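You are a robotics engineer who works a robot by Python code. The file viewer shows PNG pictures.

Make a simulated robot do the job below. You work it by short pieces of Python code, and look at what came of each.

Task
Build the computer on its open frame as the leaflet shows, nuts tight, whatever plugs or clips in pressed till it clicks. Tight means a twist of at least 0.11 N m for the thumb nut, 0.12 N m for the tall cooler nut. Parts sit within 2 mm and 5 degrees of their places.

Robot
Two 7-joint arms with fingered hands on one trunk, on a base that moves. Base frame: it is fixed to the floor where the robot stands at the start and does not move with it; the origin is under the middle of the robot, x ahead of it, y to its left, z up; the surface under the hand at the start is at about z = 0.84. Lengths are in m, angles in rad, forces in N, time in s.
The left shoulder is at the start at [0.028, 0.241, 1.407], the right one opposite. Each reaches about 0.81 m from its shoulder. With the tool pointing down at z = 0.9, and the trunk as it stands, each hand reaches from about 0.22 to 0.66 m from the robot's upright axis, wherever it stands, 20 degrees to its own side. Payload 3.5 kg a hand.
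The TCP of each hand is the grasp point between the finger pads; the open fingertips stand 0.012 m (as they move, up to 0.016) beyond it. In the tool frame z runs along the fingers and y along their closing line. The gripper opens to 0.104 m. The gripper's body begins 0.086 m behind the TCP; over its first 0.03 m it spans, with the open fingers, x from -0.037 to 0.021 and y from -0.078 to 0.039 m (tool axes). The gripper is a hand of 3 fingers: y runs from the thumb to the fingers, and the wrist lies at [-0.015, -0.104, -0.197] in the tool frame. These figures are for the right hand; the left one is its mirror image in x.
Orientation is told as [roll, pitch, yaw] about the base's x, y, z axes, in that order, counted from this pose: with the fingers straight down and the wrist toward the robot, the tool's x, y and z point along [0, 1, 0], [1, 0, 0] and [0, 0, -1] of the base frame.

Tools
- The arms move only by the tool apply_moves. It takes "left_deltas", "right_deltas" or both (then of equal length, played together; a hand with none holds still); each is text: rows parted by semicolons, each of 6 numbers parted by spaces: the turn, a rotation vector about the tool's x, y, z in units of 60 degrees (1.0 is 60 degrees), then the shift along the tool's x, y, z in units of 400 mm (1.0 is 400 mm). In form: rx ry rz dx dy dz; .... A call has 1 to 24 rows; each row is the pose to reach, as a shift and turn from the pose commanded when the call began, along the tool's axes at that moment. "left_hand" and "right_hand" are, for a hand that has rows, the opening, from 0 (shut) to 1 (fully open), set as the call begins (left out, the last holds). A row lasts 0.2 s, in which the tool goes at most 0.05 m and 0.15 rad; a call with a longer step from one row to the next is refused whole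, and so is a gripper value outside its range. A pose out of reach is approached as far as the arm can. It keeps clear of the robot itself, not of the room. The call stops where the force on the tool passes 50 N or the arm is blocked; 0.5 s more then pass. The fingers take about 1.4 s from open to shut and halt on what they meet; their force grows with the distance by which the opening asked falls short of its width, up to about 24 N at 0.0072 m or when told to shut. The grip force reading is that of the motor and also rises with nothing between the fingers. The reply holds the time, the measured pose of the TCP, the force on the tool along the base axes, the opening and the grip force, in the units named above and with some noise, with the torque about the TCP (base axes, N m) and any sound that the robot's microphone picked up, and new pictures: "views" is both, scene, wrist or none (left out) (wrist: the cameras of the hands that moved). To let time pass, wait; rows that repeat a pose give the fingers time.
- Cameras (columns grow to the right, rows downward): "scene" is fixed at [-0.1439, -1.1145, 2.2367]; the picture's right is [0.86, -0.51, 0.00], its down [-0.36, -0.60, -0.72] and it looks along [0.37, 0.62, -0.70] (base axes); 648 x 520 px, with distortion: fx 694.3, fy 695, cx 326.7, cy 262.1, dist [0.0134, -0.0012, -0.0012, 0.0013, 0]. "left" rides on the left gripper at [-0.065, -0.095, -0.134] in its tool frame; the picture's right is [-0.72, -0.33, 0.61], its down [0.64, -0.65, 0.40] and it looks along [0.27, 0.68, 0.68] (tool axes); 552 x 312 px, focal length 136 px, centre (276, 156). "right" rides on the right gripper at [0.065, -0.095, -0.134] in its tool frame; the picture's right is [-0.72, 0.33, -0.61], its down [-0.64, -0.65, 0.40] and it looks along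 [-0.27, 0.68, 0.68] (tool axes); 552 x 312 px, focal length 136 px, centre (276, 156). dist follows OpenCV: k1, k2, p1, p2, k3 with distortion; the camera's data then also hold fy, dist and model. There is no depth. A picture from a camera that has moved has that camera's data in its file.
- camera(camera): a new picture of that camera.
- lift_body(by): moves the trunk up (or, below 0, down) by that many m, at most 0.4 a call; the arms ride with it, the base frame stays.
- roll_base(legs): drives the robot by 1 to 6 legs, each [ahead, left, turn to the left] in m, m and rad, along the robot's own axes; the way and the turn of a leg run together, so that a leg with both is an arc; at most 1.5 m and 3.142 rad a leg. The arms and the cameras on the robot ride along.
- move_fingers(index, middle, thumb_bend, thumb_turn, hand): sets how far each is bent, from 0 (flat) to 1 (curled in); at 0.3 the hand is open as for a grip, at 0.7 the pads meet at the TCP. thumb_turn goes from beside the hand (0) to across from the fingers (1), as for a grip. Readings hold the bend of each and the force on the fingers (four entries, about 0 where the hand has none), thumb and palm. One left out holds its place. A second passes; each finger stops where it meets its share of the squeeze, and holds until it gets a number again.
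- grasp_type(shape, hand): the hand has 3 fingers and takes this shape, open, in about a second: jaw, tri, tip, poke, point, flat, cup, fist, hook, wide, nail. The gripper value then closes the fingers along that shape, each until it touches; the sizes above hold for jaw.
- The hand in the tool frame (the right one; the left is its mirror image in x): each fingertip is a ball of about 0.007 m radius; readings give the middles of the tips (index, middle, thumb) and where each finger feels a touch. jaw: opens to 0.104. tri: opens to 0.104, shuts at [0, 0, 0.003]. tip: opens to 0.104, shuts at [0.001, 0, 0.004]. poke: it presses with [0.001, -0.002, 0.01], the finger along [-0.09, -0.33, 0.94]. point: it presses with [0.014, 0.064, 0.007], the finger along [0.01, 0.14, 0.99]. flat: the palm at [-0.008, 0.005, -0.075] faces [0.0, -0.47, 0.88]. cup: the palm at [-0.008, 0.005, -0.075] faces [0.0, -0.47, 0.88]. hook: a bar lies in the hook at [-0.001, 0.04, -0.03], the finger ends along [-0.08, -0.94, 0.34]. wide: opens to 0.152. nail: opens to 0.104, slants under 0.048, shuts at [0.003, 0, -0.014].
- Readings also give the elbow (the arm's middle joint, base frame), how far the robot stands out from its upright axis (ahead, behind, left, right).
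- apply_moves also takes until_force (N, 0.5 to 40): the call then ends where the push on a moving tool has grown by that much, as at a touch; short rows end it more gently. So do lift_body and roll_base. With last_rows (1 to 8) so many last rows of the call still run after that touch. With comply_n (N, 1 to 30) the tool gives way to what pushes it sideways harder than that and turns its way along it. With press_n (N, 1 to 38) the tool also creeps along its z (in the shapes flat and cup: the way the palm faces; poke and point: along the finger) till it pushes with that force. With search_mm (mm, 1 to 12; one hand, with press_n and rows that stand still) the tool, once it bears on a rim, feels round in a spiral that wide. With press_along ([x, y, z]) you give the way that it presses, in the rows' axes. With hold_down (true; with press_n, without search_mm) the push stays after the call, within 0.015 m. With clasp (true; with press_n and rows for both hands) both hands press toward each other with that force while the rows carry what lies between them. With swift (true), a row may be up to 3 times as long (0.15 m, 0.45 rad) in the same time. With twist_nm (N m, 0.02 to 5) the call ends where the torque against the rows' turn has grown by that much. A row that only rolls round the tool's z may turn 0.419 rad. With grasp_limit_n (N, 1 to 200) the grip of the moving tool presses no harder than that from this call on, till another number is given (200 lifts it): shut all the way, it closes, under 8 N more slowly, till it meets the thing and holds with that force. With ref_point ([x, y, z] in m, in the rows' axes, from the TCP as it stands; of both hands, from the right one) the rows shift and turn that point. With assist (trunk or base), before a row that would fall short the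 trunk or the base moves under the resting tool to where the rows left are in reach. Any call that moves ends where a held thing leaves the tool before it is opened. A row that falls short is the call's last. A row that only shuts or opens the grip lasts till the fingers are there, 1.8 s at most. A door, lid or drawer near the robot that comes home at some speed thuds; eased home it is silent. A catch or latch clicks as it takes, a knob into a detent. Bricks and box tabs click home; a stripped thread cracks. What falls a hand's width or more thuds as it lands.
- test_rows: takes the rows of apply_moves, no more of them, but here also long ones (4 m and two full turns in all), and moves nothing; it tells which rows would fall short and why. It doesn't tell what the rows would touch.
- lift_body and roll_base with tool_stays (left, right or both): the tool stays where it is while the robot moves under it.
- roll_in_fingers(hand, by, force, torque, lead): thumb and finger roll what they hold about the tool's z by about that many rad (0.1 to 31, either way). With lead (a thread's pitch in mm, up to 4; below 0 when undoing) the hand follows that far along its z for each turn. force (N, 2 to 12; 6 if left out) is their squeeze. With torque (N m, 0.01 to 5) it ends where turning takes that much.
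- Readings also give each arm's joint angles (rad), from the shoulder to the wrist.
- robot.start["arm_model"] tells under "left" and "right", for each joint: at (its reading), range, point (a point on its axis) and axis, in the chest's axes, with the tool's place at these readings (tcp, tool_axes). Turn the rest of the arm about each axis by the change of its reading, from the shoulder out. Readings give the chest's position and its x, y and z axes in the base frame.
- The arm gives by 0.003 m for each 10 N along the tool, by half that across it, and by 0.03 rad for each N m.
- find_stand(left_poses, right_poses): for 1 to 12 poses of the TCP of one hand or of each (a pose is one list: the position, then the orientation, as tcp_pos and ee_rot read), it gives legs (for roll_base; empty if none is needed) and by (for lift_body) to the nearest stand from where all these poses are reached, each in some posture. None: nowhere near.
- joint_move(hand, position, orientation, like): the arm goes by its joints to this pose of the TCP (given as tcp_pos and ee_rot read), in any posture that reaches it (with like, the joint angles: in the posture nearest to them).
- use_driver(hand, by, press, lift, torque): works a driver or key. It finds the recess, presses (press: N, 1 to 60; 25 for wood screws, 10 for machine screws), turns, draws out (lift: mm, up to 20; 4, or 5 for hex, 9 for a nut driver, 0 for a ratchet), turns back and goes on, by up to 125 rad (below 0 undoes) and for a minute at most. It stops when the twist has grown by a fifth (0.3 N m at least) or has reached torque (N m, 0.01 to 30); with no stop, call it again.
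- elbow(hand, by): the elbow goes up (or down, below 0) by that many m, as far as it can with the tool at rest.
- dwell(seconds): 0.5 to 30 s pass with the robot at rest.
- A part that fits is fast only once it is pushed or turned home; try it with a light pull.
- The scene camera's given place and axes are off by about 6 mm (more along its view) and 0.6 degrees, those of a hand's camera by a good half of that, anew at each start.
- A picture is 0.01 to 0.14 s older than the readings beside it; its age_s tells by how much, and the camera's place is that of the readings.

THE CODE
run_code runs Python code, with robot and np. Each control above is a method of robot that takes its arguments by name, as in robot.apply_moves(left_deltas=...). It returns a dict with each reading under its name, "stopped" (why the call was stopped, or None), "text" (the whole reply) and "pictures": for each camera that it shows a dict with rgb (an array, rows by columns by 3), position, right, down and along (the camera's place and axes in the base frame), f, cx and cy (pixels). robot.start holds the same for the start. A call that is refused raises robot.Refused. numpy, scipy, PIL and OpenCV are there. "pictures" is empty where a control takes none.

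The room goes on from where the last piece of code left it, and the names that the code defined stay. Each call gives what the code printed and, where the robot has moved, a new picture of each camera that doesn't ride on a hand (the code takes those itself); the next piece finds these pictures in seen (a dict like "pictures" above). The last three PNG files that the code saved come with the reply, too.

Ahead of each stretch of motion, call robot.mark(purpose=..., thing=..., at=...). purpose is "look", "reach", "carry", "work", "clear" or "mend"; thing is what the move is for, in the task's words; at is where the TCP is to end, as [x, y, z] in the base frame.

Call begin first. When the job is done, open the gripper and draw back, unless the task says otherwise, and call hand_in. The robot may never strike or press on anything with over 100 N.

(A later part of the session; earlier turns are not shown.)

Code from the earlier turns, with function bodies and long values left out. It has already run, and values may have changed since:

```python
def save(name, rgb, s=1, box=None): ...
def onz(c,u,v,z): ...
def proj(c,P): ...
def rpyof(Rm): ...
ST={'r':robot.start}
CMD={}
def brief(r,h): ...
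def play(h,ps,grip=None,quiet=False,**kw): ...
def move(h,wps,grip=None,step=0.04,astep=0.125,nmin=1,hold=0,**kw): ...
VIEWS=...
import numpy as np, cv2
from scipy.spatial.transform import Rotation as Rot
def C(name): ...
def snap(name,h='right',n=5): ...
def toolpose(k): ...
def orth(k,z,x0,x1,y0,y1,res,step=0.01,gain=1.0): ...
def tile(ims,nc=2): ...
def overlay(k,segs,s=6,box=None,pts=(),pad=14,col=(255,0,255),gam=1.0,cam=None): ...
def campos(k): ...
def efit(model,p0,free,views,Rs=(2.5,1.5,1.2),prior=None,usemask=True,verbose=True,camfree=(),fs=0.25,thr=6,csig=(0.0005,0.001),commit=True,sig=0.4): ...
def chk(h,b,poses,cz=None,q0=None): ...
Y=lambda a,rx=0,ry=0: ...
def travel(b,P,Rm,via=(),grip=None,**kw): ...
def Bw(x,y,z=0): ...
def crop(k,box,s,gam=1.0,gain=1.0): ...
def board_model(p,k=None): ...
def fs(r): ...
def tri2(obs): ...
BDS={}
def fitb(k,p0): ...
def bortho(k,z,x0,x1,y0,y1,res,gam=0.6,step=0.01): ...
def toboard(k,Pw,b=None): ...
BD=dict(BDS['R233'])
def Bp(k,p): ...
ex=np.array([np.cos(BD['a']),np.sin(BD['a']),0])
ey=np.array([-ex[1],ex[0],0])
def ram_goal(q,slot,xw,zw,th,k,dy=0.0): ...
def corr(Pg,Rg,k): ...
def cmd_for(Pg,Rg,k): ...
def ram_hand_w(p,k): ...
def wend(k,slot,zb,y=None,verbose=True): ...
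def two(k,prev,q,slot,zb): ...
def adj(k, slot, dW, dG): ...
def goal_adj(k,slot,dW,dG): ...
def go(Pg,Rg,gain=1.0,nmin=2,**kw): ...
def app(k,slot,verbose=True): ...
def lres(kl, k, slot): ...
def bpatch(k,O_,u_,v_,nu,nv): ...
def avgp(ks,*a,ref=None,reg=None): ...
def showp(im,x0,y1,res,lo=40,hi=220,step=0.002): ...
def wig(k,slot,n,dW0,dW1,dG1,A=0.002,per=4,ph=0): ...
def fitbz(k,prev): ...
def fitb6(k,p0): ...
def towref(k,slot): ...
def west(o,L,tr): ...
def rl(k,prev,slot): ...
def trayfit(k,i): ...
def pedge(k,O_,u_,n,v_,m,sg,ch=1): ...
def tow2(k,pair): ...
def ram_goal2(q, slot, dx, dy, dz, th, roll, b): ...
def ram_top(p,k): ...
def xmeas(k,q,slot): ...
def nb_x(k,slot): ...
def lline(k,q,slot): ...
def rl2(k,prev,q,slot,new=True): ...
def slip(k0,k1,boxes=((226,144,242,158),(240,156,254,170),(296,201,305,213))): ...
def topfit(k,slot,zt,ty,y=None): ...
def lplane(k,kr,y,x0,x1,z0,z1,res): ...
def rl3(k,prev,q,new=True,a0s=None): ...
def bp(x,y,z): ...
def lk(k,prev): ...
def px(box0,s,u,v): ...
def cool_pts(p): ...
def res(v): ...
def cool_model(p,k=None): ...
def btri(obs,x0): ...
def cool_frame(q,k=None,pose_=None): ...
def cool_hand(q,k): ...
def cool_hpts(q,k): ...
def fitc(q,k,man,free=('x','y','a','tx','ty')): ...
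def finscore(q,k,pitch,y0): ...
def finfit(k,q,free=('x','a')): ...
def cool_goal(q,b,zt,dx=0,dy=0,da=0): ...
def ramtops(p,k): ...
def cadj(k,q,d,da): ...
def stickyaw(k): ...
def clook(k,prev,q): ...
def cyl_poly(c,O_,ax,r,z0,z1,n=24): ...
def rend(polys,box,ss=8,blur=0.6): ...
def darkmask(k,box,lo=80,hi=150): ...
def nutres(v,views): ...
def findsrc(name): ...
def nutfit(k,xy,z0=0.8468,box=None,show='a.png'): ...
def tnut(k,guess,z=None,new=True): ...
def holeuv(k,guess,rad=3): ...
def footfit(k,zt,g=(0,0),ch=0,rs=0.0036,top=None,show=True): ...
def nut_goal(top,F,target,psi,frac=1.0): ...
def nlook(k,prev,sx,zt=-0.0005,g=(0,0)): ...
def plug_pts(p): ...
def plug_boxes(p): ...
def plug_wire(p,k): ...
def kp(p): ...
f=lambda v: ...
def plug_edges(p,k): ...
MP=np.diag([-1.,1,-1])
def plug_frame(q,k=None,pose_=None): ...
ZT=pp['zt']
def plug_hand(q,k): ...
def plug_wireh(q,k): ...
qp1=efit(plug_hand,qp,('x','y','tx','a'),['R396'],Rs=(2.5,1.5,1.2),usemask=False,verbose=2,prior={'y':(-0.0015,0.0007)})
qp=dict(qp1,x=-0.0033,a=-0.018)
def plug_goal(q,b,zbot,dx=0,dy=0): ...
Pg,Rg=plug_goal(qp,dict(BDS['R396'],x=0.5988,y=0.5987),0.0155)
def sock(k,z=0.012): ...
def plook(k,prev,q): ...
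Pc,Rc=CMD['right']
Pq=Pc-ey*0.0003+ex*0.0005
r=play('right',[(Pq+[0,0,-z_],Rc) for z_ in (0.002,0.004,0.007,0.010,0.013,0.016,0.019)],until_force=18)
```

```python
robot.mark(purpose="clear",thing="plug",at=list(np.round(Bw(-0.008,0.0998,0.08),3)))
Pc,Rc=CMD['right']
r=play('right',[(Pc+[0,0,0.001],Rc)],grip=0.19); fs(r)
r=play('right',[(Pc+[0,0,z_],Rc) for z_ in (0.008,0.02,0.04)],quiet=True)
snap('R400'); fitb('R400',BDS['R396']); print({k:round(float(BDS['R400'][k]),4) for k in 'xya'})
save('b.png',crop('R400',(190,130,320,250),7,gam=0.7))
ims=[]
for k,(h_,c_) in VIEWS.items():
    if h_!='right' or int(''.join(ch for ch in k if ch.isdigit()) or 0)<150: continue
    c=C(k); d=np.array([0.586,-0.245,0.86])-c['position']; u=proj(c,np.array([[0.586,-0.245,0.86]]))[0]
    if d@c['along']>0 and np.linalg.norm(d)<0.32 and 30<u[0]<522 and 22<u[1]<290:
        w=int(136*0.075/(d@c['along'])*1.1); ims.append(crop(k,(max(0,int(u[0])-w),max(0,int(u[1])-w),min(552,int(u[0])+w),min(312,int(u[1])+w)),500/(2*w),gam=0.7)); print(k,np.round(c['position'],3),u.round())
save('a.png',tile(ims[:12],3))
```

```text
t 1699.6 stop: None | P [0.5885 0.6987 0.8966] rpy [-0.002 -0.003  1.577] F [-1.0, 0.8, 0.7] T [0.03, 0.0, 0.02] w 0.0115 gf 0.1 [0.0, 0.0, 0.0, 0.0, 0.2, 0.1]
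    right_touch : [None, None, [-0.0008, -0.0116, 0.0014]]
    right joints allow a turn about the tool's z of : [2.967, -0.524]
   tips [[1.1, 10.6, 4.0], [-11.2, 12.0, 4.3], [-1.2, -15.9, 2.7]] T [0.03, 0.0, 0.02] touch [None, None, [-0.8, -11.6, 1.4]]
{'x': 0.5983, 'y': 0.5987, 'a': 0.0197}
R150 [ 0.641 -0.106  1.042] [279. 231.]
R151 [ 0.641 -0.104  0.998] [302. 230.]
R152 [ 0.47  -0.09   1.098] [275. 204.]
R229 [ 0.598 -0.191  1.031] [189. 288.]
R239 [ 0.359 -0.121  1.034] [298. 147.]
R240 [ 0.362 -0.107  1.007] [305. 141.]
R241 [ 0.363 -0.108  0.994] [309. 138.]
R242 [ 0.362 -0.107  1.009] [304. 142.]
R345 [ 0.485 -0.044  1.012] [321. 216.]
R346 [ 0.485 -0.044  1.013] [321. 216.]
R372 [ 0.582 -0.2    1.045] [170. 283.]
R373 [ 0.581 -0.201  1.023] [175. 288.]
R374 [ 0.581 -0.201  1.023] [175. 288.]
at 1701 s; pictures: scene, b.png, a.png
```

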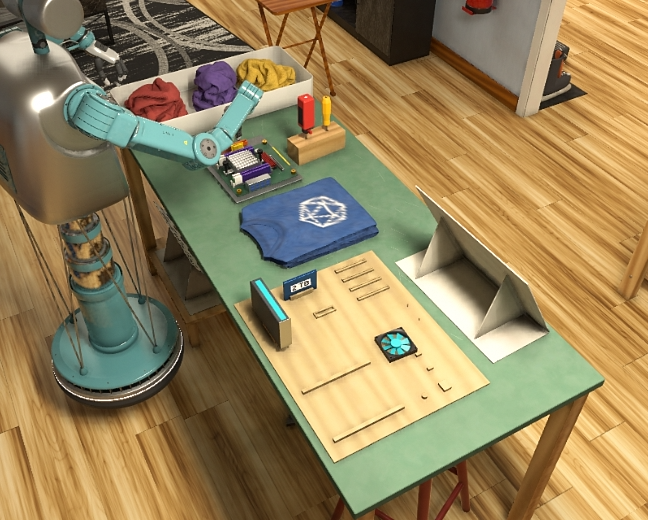

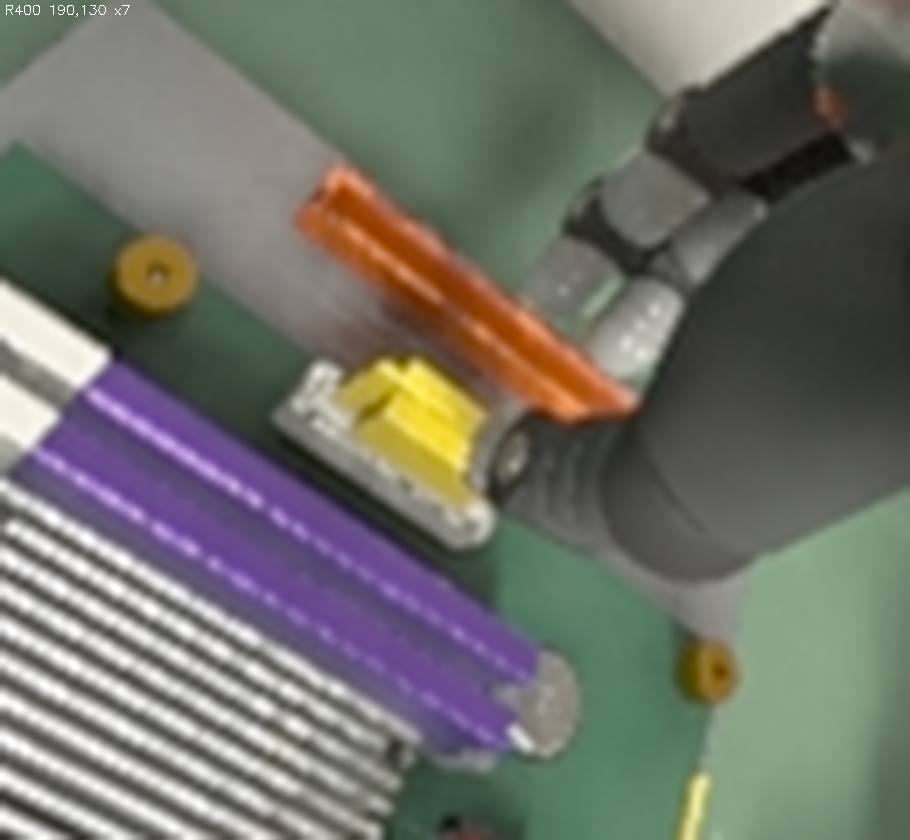

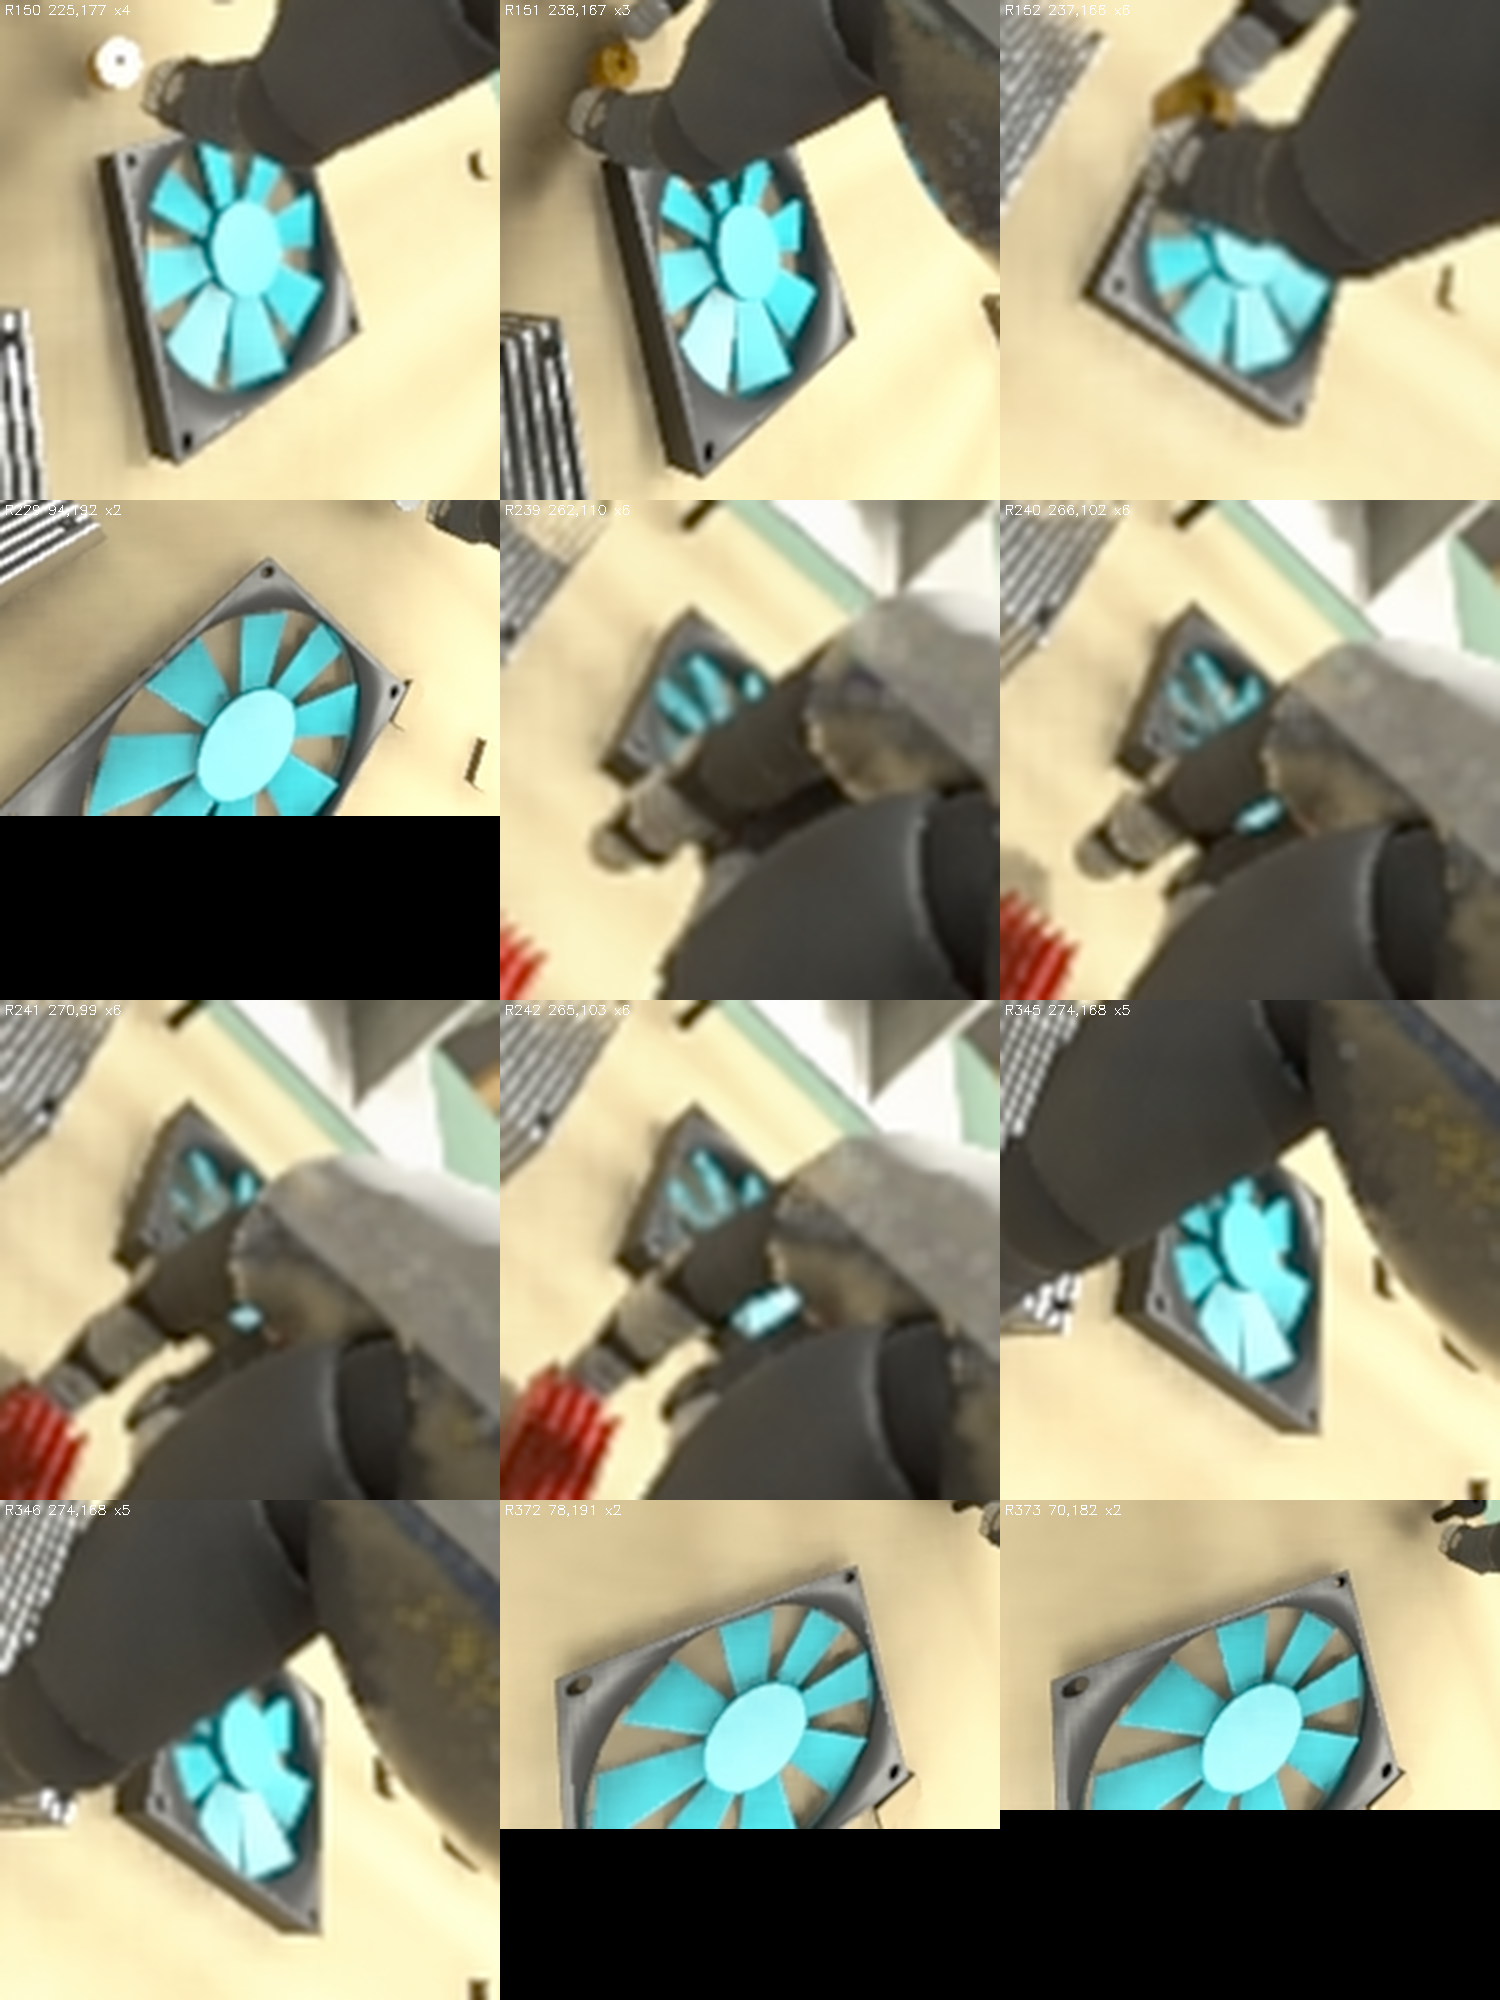

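```python
for n in ['move','play','travel','drive','snap','efit','fitb','bortho','orth','crop','overlay','cool_pts','cool_frame','cool_hand','cool_goal','cadj','clook','Y','chk','rel_to']:
    try:
        print(findsrc(n)[-1][1]); print('-----')
    except Exception as e:
        print(n,'ERR',e)
```

```text
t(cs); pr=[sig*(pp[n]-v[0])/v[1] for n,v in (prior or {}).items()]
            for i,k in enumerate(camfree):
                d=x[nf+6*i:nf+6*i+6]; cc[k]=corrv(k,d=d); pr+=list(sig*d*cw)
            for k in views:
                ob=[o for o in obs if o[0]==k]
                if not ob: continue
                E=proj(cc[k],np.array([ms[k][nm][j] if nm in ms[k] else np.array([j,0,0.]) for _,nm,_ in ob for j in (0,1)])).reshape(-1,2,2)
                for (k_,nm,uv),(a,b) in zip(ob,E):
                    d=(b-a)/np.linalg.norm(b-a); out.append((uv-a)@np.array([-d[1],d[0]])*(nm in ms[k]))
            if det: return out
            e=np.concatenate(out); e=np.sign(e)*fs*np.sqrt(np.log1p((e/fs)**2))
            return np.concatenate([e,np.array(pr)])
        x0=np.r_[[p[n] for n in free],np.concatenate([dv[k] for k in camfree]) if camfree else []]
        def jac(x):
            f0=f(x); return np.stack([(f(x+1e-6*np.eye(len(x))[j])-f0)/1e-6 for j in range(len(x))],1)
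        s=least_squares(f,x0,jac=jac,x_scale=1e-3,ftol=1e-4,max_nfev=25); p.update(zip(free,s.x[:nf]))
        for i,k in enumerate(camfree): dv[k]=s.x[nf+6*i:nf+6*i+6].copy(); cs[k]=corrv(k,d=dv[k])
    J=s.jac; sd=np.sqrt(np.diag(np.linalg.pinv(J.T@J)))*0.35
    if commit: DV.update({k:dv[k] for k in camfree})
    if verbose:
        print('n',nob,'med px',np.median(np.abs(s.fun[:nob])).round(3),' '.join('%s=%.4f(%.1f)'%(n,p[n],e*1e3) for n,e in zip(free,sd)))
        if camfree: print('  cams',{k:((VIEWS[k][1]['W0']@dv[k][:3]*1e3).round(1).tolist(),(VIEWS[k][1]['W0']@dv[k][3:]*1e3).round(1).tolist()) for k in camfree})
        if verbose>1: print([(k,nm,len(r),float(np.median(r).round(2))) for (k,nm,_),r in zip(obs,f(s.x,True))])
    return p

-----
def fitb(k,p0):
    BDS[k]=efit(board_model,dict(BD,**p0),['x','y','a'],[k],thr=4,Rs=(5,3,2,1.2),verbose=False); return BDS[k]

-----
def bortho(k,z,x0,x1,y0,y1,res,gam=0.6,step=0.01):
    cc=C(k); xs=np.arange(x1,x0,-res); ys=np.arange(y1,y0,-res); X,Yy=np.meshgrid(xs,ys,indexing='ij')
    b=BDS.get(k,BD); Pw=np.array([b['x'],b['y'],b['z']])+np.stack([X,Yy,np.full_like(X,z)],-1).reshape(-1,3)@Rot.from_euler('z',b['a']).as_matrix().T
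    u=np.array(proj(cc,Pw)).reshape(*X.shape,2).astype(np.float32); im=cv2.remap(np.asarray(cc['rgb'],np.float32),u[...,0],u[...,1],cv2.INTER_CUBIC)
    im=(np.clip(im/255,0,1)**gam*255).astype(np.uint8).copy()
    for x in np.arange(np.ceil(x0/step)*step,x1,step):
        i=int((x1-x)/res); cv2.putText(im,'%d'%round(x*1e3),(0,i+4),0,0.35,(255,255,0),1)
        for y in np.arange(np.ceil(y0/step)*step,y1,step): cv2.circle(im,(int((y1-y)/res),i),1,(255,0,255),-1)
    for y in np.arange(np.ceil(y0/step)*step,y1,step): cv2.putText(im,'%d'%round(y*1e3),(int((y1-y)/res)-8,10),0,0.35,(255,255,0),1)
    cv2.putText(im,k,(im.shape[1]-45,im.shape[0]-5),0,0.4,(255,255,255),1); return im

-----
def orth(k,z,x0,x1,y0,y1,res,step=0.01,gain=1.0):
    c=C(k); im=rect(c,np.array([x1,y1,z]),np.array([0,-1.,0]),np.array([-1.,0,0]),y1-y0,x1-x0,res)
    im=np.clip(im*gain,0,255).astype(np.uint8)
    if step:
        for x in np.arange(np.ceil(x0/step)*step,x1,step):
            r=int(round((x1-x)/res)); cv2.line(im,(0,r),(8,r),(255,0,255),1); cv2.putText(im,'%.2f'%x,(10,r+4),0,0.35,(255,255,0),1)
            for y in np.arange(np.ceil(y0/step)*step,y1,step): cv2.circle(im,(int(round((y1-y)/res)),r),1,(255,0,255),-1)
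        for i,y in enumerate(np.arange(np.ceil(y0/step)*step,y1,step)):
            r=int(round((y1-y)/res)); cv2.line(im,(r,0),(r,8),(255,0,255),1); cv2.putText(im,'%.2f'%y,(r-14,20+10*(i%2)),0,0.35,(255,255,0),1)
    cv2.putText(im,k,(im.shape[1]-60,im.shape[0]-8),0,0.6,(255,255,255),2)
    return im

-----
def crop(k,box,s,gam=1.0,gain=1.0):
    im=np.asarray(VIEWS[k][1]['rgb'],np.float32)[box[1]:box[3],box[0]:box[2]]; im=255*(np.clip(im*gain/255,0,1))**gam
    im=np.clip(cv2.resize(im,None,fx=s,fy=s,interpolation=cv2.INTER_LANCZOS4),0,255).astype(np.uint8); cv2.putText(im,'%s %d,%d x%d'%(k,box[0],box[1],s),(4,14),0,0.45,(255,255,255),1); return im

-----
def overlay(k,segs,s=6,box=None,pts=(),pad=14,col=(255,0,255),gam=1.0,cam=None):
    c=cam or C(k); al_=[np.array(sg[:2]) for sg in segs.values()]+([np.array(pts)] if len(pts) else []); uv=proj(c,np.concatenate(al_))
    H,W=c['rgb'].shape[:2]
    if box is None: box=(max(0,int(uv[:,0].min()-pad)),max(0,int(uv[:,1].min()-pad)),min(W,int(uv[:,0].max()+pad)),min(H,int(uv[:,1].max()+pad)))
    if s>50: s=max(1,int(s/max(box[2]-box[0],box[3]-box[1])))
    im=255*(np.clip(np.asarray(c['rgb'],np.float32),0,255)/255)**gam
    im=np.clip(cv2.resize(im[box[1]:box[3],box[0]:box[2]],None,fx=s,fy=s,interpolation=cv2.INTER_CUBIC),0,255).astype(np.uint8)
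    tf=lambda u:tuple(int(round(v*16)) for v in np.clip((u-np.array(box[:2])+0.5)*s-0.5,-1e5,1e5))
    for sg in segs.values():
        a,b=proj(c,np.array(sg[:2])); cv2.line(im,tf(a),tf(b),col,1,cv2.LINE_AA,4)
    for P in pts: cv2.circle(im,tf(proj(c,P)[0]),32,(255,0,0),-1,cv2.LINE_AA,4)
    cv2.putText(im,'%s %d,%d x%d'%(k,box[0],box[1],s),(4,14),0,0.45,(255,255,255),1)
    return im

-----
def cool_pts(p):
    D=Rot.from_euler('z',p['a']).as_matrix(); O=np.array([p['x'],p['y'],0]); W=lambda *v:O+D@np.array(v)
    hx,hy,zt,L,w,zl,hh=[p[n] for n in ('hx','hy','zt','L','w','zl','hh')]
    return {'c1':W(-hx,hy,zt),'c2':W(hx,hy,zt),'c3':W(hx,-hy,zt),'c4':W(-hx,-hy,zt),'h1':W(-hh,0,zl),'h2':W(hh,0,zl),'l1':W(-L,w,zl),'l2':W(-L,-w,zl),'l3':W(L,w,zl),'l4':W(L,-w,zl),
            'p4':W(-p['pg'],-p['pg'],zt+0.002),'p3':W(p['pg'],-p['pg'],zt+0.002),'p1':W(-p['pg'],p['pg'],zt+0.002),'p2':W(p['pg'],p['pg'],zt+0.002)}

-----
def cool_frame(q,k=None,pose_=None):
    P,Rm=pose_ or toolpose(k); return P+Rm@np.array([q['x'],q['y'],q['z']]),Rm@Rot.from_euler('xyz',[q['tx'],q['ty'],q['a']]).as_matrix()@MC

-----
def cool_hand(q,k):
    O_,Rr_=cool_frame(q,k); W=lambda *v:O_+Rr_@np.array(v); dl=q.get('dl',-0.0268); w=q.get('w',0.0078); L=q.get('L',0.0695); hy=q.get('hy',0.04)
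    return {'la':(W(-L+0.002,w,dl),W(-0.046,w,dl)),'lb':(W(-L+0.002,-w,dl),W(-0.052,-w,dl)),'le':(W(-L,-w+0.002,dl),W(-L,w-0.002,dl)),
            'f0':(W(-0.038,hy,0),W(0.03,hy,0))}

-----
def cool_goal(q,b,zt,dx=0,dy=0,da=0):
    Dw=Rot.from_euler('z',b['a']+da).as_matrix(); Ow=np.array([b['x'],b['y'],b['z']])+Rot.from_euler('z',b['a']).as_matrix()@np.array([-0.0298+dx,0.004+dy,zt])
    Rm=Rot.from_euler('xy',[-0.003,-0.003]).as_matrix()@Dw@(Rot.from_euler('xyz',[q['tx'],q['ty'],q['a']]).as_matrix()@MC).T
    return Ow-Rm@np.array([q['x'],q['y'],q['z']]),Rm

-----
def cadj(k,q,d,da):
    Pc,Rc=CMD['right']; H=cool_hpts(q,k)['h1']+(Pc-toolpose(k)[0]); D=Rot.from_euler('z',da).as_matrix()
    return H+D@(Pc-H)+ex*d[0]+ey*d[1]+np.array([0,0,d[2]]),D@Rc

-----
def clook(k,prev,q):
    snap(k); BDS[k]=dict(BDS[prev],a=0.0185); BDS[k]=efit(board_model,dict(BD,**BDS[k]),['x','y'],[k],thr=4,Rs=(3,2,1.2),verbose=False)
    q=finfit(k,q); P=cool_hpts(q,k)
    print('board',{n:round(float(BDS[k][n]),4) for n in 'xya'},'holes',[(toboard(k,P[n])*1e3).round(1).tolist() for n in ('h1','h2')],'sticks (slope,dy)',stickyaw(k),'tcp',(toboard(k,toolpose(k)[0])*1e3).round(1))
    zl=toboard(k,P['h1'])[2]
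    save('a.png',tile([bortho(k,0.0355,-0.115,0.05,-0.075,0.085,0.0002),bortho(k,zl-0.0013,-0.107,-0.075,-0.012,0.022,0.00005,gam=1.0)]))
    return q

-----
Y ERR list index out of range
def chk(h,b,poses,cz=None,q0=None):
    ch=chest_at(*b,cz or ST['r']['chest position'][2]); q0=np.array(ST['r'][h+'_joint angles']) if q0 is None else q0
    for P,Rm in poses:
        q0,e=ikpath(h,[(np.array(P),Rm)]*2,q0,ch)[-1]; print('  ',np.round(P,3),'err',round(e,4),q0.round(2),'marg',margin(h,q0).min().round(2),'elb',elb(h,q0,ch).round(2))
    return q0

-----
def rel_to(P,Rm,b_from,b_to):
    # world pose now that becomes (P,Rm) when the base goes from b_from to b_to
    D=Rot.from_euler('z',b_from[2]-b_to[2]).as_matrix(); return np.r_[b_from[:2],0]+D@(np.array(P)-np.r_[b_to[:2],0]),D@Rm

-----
at 1701 s; pictures: none, as the robot has not moved
```

```python
for n in ['move','play','travel','drive','snap']:
    try:
        print(findsrc(n)[-1][1]); print('-----')
    except Exception as e:
        print(n,'ERR',e)
ims=[]
for k in ['R150','R151','R152','R229','R345','R372','R373']:
    print(k,np.round(campos(k),3) if True else '')
    ims.append(orth(k,0.862,0.52,0.65,-0.31,-0.18,0.0003))
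save('a.png',tile(ims,4))
```

```text
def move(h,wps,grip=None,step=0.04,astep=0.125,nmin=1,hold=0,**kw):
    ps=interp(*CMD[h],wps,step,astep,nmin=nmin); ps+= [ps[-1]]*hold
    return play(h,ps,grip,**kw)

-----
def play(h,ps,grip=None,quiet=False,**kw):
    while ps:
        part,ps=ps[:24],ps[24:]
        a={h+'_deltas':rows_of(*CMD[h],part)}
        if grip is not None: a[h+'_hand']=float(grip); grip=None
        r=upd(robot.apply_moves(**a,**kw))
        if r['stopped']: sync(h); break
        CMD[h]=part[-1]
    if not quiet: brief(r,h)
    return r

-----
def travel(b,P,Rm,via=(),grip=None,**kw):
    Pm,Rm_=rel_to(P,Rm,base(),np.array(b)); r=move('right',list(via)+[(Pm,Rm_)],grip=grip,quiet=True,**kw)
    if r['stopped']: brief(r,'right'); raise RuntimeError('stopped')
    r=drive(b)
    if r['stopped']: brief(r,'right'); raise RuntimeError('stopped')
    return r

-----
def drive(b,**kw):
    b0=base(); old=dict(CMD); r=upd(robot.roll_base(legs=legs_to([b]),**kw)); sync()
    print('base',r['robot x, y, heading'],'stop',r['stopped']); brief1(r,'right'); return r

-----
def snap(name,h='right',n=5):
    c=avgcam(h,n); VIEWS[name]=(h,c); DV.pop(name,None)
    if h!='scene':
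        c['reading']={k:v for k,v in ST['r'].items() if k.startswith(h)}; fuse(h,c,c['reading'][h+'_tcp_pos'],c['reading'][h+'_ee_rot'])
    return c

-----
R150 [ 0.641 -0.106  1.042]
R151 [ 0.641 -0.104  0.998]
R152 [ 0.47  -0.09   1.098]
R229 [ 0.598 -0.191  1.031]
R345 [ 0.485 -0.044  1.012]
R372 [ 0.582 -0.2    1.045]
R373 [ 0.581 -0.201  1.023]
at 1701 s; pictures: a.png
```

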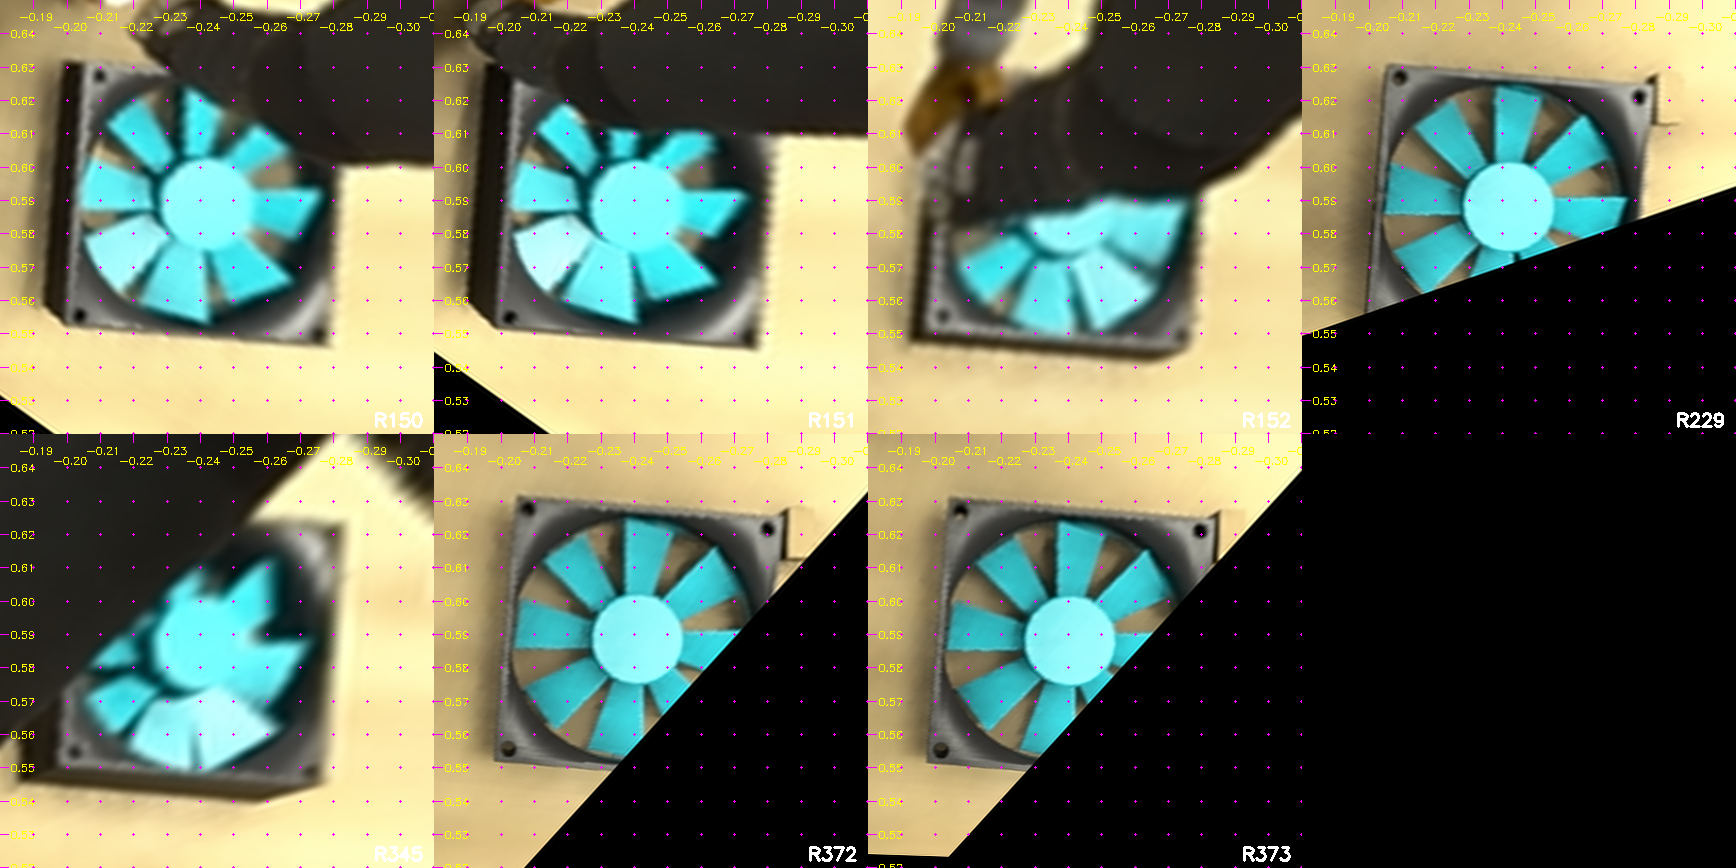

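```python
print(findsrc('efit')[-1][1][:2500])
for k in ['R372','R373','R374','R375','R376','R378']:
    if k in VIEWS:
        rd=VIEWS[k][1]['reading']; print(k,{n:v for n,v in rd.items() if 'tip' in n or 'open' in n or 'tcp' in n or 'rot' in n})
print(findsrc('holeuv')[-1][1]); print(findsrc('tri2')[-1][1])
for b in [(0.06,0.09,0.1),(0.06,0.0,0.1),(0.06,-0.05,0.1),(0.05,-0.1,0.15),(0.05,-0.1,0.2),(0.04,-0.15,0.2)]:
    print(b); chk('right',b,[((0.5885,-0.2412,0.96),Y(1.495)),((0.5885,-0.2412,0.86),Y(1.495))])
```

```text
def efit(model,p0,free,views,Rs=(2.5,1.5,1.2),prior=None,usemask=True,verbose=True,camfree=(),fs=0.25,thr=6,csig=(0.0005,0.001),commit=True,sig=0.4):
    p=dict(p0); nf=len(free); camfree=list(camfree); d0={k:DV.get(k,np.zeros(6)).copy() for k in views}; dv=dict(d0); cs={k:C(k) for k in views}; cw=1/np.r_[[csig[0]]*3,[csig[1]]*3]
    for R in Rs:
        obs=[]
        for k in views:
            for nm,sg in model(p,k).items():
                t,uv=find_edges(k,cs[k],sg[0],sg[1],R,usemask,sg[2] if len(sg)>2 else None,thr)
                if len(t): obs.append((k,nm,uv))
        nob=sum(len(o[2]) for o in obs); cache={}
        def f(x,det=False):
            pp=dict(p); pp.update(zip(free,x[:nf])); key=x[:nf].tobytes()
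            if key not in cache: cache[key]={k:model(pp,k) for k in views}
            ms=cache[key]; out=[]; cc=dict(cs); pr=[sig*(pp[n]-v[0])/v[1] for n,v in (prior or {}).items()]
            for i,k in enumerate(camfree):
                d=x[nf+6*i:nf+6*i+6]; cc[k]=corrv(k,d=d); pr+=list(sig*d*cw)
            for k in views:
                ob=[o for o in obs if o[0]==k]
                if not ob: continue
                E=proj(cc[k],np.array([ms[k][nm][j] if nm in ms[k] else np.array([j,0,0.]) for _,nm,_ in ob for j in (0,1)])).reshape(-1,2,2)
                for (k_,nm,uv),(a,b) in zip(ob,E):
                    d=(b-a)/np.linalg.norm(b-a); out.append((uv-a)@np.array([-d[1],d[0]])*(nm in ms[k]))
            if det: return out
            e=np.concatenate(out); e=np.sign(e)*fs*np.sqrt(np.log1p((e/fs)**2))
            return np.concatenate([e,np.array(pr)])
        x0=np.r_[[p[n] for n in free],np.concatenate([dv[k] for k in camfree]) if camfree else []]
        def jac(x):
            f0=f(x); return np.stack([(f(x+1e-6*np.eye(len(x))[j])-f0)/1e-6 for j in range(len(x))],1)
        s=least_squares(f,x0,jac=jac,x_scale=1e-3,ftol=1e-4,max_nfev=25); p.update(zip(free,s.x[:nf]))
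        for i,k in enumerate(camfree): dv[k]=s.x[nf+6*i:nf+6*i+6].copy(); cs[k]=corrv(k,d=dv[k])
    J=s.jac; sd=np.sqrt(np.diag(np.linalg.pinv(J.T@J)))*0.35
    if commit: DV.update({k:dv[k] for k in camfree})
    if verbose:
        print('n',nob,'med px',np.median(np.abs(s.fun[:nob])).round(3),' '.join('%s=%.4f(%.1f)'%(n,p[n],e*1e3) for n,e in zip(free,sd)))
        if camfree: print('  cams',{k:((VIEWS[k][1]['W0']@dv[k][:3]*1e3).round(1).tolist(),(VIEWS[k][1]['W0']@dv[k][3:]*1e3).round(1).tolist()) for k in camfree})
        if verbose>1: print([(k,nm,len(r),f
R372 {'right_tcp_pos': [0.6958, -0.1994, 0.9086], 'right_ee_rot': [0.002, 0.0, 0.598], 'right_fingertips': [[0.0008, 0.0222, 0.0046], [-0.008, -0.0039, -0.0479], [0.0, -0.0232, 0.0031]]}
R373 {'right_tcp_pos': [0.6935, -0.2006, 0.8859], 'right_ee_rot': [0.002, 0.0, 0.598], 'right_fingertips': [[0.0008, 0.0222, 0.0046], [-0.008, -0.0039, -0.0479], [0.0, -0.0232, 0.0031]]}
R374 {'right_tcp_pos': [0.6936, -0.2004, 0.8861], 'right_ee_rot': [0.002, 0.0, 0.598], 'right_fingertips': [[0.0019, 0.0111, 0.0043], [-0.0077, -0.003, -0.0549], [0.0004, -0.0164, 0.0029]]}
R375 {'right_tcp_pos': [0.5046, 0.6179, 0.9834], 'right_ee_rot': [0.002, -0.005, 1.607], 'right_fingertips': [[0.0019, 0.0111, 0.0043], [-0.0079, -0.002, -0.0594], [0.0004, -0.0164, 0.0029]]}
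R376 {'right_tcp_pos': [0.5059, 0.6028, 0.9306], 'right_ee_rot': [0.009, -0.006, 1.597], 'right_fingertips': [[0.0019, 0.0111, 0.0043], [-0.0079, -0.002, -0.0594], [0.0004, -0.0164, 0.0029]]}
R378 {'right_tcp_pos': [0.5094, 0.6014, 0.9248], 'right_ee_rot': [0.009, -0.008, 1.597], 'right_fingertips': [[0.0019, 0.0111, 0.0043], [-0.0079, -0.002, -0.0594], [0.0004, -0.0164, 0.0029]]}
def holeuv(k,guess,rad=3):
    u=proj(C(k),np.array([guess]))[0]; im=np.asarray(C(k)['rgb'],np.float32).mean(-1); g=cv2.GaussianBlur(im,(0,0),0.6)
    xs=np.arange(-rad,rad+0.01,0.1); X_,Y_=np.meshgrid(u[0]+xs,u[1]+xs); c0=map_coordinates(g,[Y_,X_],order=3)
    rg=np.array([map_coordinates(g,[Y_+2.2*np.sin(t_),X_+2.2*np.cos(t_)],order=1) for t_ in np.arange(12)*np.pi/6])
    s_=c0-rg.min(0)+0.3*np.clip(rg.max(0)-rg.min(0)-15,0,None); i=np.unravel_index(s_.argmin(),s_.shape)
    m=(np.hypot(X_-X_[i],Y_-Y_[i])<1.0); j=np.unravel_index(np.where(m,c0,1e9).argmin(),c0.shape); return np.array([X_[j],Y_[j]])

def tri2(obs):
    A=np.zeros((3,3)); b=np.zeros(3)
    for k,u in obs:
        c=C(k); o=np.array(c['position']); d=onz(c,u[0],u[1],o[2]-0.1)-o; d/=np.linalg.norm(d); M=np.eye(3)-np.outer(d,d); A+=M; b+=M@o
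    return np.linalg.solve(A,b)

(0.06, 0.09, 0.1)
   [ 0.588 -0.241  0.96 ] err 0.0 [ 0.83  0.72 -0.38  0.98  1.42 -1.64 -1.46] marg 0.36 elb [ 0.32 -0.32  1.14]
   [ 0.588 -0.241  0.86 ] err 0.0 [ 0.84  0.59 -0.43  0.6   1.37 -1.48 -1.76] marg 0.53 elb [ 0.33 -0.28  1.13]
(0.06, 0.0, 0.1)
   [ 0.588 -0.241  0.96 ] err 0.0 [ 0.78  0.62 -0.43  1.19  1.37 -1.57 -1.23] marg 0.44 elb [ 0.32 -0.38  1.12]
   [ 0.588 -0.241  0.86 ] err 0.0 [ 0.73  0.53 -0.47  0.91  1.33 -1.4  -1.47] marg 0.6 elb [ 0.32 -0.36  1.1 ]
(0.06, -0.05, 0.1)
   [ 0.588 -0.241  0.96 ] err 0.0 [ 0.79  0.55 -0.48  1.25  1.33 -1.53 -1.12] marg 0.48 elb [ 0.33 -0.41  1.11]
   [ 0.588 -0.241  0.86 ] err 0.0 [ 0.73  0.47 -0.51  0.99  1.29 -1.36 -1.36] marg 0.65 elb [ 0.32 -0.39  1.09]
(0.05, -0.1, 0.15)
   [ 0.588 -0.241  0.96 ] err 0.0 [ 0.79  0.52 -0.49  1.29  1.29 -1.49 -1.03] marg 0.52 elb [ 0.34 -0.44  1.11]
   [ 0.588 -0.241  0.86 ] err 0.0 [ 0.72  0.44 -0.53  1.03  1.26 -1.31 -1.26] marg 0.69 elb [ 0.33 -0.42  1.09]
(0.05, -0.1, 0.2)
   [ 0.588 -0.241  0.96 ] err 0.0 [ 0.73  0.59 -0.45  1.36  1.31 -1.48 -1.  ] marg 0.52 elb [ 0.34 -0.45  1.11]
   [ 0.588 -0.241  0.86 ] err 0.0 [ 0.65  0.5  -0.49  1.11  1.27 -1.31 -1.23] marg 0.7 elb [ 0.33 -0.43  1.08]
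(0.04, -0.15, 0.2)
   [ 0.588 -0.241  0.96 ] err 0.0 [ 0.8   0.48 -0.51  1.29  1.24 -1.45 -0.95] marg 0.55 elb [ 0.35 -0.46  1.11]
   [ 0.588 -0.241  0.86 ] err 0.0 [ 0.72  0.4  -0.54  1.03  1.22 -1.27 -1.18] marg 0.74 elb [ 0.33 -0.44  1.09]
at 1701 s; pictures: none, as the robot has not moved
```

```python
for i in range(379,401):
    k='R%d'%i
    if k in VIEWS:
        rd=VIEWS[k][1]['reading']; print(k,rd['right_tcp_pos'],rd['right_ee_rot'],rd['right_fingertips'],rd.get('right_gripper_opening',None))
print(list(ST['r'].keys()))
G4={'a':(0.6275,-0.208),'b':(0.5555,-0.2025),'c':(0.6215,-0.280),'d':(0.5495,-0.2745)}
vis={'a':['R150','R229','R372','R373'],'b':['R150','R151','R152','R345','R372','R373'],'c':['R229','R372','R373'],'d':['R150','R152']}
for n,g in G4.items():
    ob=[(k,holeuv(k,(g[0],g[1],0.862),2)) for k in vis[n]]
    print(n,tri2(ob).round(4),[onz(C(k),u[0],u[1],0.862)[:2].round(4).tolist() for k,u in ob])
```

```text
R379 [0.5085, 0.6016, 0.9257] [0.009, -0.006, 1.597] [[0.0019, 0.0111, 0.0043], [-0.0079, -0.002, -0.0594], [0.0004, -0.0164, 0.0029]] None
R380 [0.5077, 0.6034, 0.9208] [0.007, -0.008, 1.597] [[0.001, 0.0123, 0.004], [-0.0079, -0.002, -0.0594], [0.0012, -0.0153, 0.0022]] None
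R381 [0.507, 0.6038, 0.9193] [0.004, 0.002, 1.598] [[0.0013, 0.0148, 0.0051], [-0.0079, -0.002, -0.0594], [0.0, -0.0193, 0.002]] None
R382 [0.5073, 0.6038, 0.9193] [0.004, 0.002, 1.598] [[0.0002, 0.0178, 0.0041], [-0.0089, -0.0042, -0.0499], [-0.0001, -0.0185, 0.0031]] None
R383 [0.5081, 0.6026, 0.9197] [0.004, 0.002, 1.598] [[0.0008, 0.0173, 0.0038], [-0.0081, -0.0025, -0.0509], [0.0012, -0.0185, 0.0026]] None
R384 [0.5086, 0.601, 0.9171] [0.004, 0.002, 1.598] [[-0.0001, 0.0178, 0.0039], [-0.0093, -0.0039, -0.0472], [0.0007, -0.0196, 0.0031]] None
R385 [0.5088, 0.6022, 0.9172] [0.004, 0.002, 1.598] [[-0.0004, 0.0169, 0.0035], [-0.0089, -0.0035, -0.05], [0.0012, -0.0211, 0.0029]] None
R386 [0.5075, 0.6034, 0.9161] [0.0, -0.002, 1.49] [[-0.0004, 0.0169, 0.0035], [-0.009, -0.0044, -0.0462], [0.0002, -0.0185, 0.0035]] None
R388 [0.5089, 0.603, 0.9162] [0.0, -0.002, 1.457] [[0.0005, 0.0171, 0.0041], [-0.0089, -0.0034, -0.0482], [-0.0004, -0.0181, 0.0034]] None
R389 [0.5087, 0.6048, 0.9172] [0.0, -0.003, 1.329] [[0.0021, 0.0146, 0.0037], [-0.0089, -0.002, -0.0599], [-0.0007, -0.0169, 0.0036]] None
R390 [0.5087, 0.6034, 0.9172] [0.001, -0.001, 1.282] [[0.0021, 0.0146, 0.0037], [-0.0089, -0.002, -0.0599], [0.0008, -0.016, 0.0025]] None
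R391 [0.5109, 0.6075, 0.9196] [0.01, -0.013, 0.237] [[0.0012, 0.0059, 0.0034], [-0.0078, -0.0036, -0.0529], [0.0097, 0.0048, -0.0009]] None
R392 [0.4873, -0.0516, 0.9043] [0.003, -0.001, 1.568] [[0.006, 0.0235, 0.0044], [-0.0103, 0.0217, 0.0044], [-0.0008, -0.0227, 0.003]] None
R393 [0.4873, -0.0506, 0.8806] [0.003, -0.001, 1.568] [[0.006, 0.0235, 0.0044], [-0.0103, 0.0217, 0.0044], [-0.0008, -0.0227, 0.003]] None
R394 [0.4875, -0.0501, 0.8806] [0.003, -0.003, 1.568] [[0.0064, 0.0105, 0.0048], [-0.0115, 0.0106, 0.0037], [-0.0001, -0.0135, 0.0029]] None
R395 [0.487, -0.0505, 0.8998] [0.002, -0.001, 1.568] [[0.0051, 0.01, 0.0049], [-0.0115, 0.0106, 0.0037], [-0.0001, -0.0135, 0.0029]] None
R396 [0.5813, 0.6978, 0.9755] [-0.003, 0.002, 1.608] [[0.0054, 0.0089, 0.0042], [-0.01, 0.0105, 0.003], [0.0003, -0.0142, 0.0029]] None
R397 [0.5904, 0.6971, 0.912] [-0.001, 0.002, 1.576] [[0.0054, 0.0089, 0.0042], [-0.01, 0.0105, 0.003], [0.0003, -0.0142, 0.0029]] None
R398 [0.5879, 0.6989, 0.9049] [-0.001, 0.002, 1.576] [[0.0054, 0.0089, 0.0042], [-0.01, 0.0105, 0.003], [0.0003, -0.0142, 0.0029]] None
R399 [0.5867, 0.6994, 0.8974] [-0.005, -0.001, 1.578] [[0.0013, 0.0091, 0.0039], [-0.0121, 0.0103, 0.0037], [-0.0005, -0.014, 0.0034]] None
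R400 [0.5894, 0.6984, 0.9353] [-0.003, -0.003, 1.575] [[0.0061, 0.0173, 0.0043], [-0.0111, 0.0168, 0.0041], [-0.0009, -0.0182, 0.0034]] None
['stopped', 'text', 'time', 'left_tcp_pos', 'left_ee_rot', 'left_wrist_force', 'left_ft_torque', 'left_gripper_width', 'left_finger_force', 'left_shape', 'left_bend', 'left_finger forces', 'left_fingertips', 'left_joint angles', 'left_elbow', 'right_tcp_pos', 'right_ee_rot', 'right_wrist_force', 'right_ft_torque', 'right_gripper_width', 'right_finger_force', 'right_shape', 'right_bend', 'right_finger forces', 'right_fingertips', 'right_joint angles', 'right_elbow', "right joints allow a turn about the tool's z of", 'trunk travel left (down, up)', 'robot x, y, heading', 'stands out', 'chest position', 'chest axes', 'pictures']
a [ 0.6271 -0.2083  0.8647] [[0.6273, -0.2099], [0.6274, -0.2095], [0.6279, -0.2081], [0.6274, -0.2075]]
b [ 0.5552 -0.2028  0.8619] [[0.5555, -0.2038], [0.5549, -0.2025], [0.5553, -0.2026], [0.5546, -0.2024], [0.5545, -0.2028], [0.5564, -0.2024]]
c [ 0.6204 -0.2785  0.8655] [[0.621, -0.281], [0.6215, -0.2801], [0.6207, -0.2796]]
d [ 0.5496 -0.2748  0.8615] [[0.5497, -0.2754], [0.5491, -0.2735]]
at 1701 s; pictures: none, as the robot has not moved
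```

```python
FAN=np.array([0.5883,-0.2412,0.862]); FA=-0.076
robot.mark(purpose="reach",thing="fan",at=[0.5883,-0.2412,0.86])
Pc,Rc=CMD['right']
r=travel((0.06,0.05,0.1),np.array([FAN[0],FAN[1],0.958]),Y(np.pi/2+FA),via=[(np.array([0.588,0.675,0.96]),Rc)],grip=1.0)
brief(r,'right')
```

```text
base [0.06, 0.0645, 0.094] stop None
    right P [ 0.5825 -0.2313  0.9554] rpy [ 0.002 -0.001  1.48 ] F [-0.2, 0.4, -0.7] T [0.03, 0.0, -0.01] w 0.0967 gf 0.0 [0.0, 0.0, 0.0, 0.0, 0.1, 0.0]
t 1706.8 stop: None | P [ 0.5825 -0.2313  0.9554] rpy [ 0.002 -0.001  1.48 ] F [-0.2, 0.4, -0.7] T [0.03, 0.0, -0.01] w 0.0967 gf 0.0 [0.0, 0.0, 0.0, 0.0, 0.1, 0.0]
at 1707 s; pictures: scene
```

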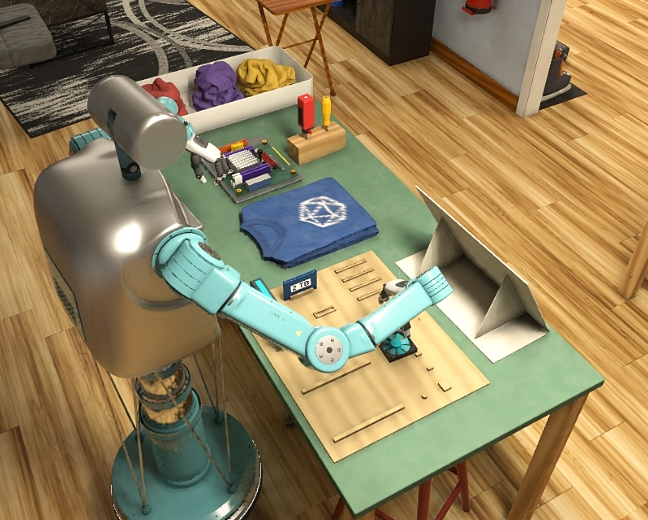

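```python
snap('R401'); print(ST['r']['right_fingertips'])
save('a.png',tile([orth('R401',0.862,0.53,0.65,-0.30,-0.18,0.0002),crop('R401',(0,0,552,312),2)],2))
```

```text
[[0.0063, 0.0583, 0.0033], [-0.0108, 0.0589, 0.0051], [0.0001, -0.0593, 0.0007]]
at 1711 s; pictures: none, as the robot has not moved
```

```python
print(findsrc('save')[-1][1] if findsrc('save') else None); print(findsrc('tile')[-1][1] if findsrc('tile') else None)
im=orth('R401',0.862,0.53,0.65,-0.30,-0.18,0.0002); save('b.png',im); save('c.png',crop('R401',(0,0,552,312),2))
import os; print(os.getcwd(),[ (f,os.path.getmtime(f)) for f in ('a.png','b.png','c.png')])
```

```text
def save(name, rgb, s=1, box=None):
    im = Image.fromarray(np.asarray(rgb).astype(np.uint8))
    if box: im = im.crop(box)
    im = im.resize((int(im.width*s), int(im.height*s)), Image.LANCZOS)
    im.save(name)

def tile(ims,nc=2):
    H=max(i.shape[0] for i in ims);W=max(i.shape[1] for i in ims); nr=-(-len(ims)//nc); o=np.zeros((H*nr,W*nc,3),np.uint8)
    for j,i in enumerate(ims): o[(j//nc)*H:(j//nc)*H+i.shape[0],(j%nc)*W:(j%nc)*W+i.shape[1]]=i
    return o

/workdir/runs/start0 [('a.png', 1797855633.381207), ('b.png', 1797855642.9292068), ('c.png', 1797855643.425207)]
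at 1711 s; pictures: b.png, c.png
```

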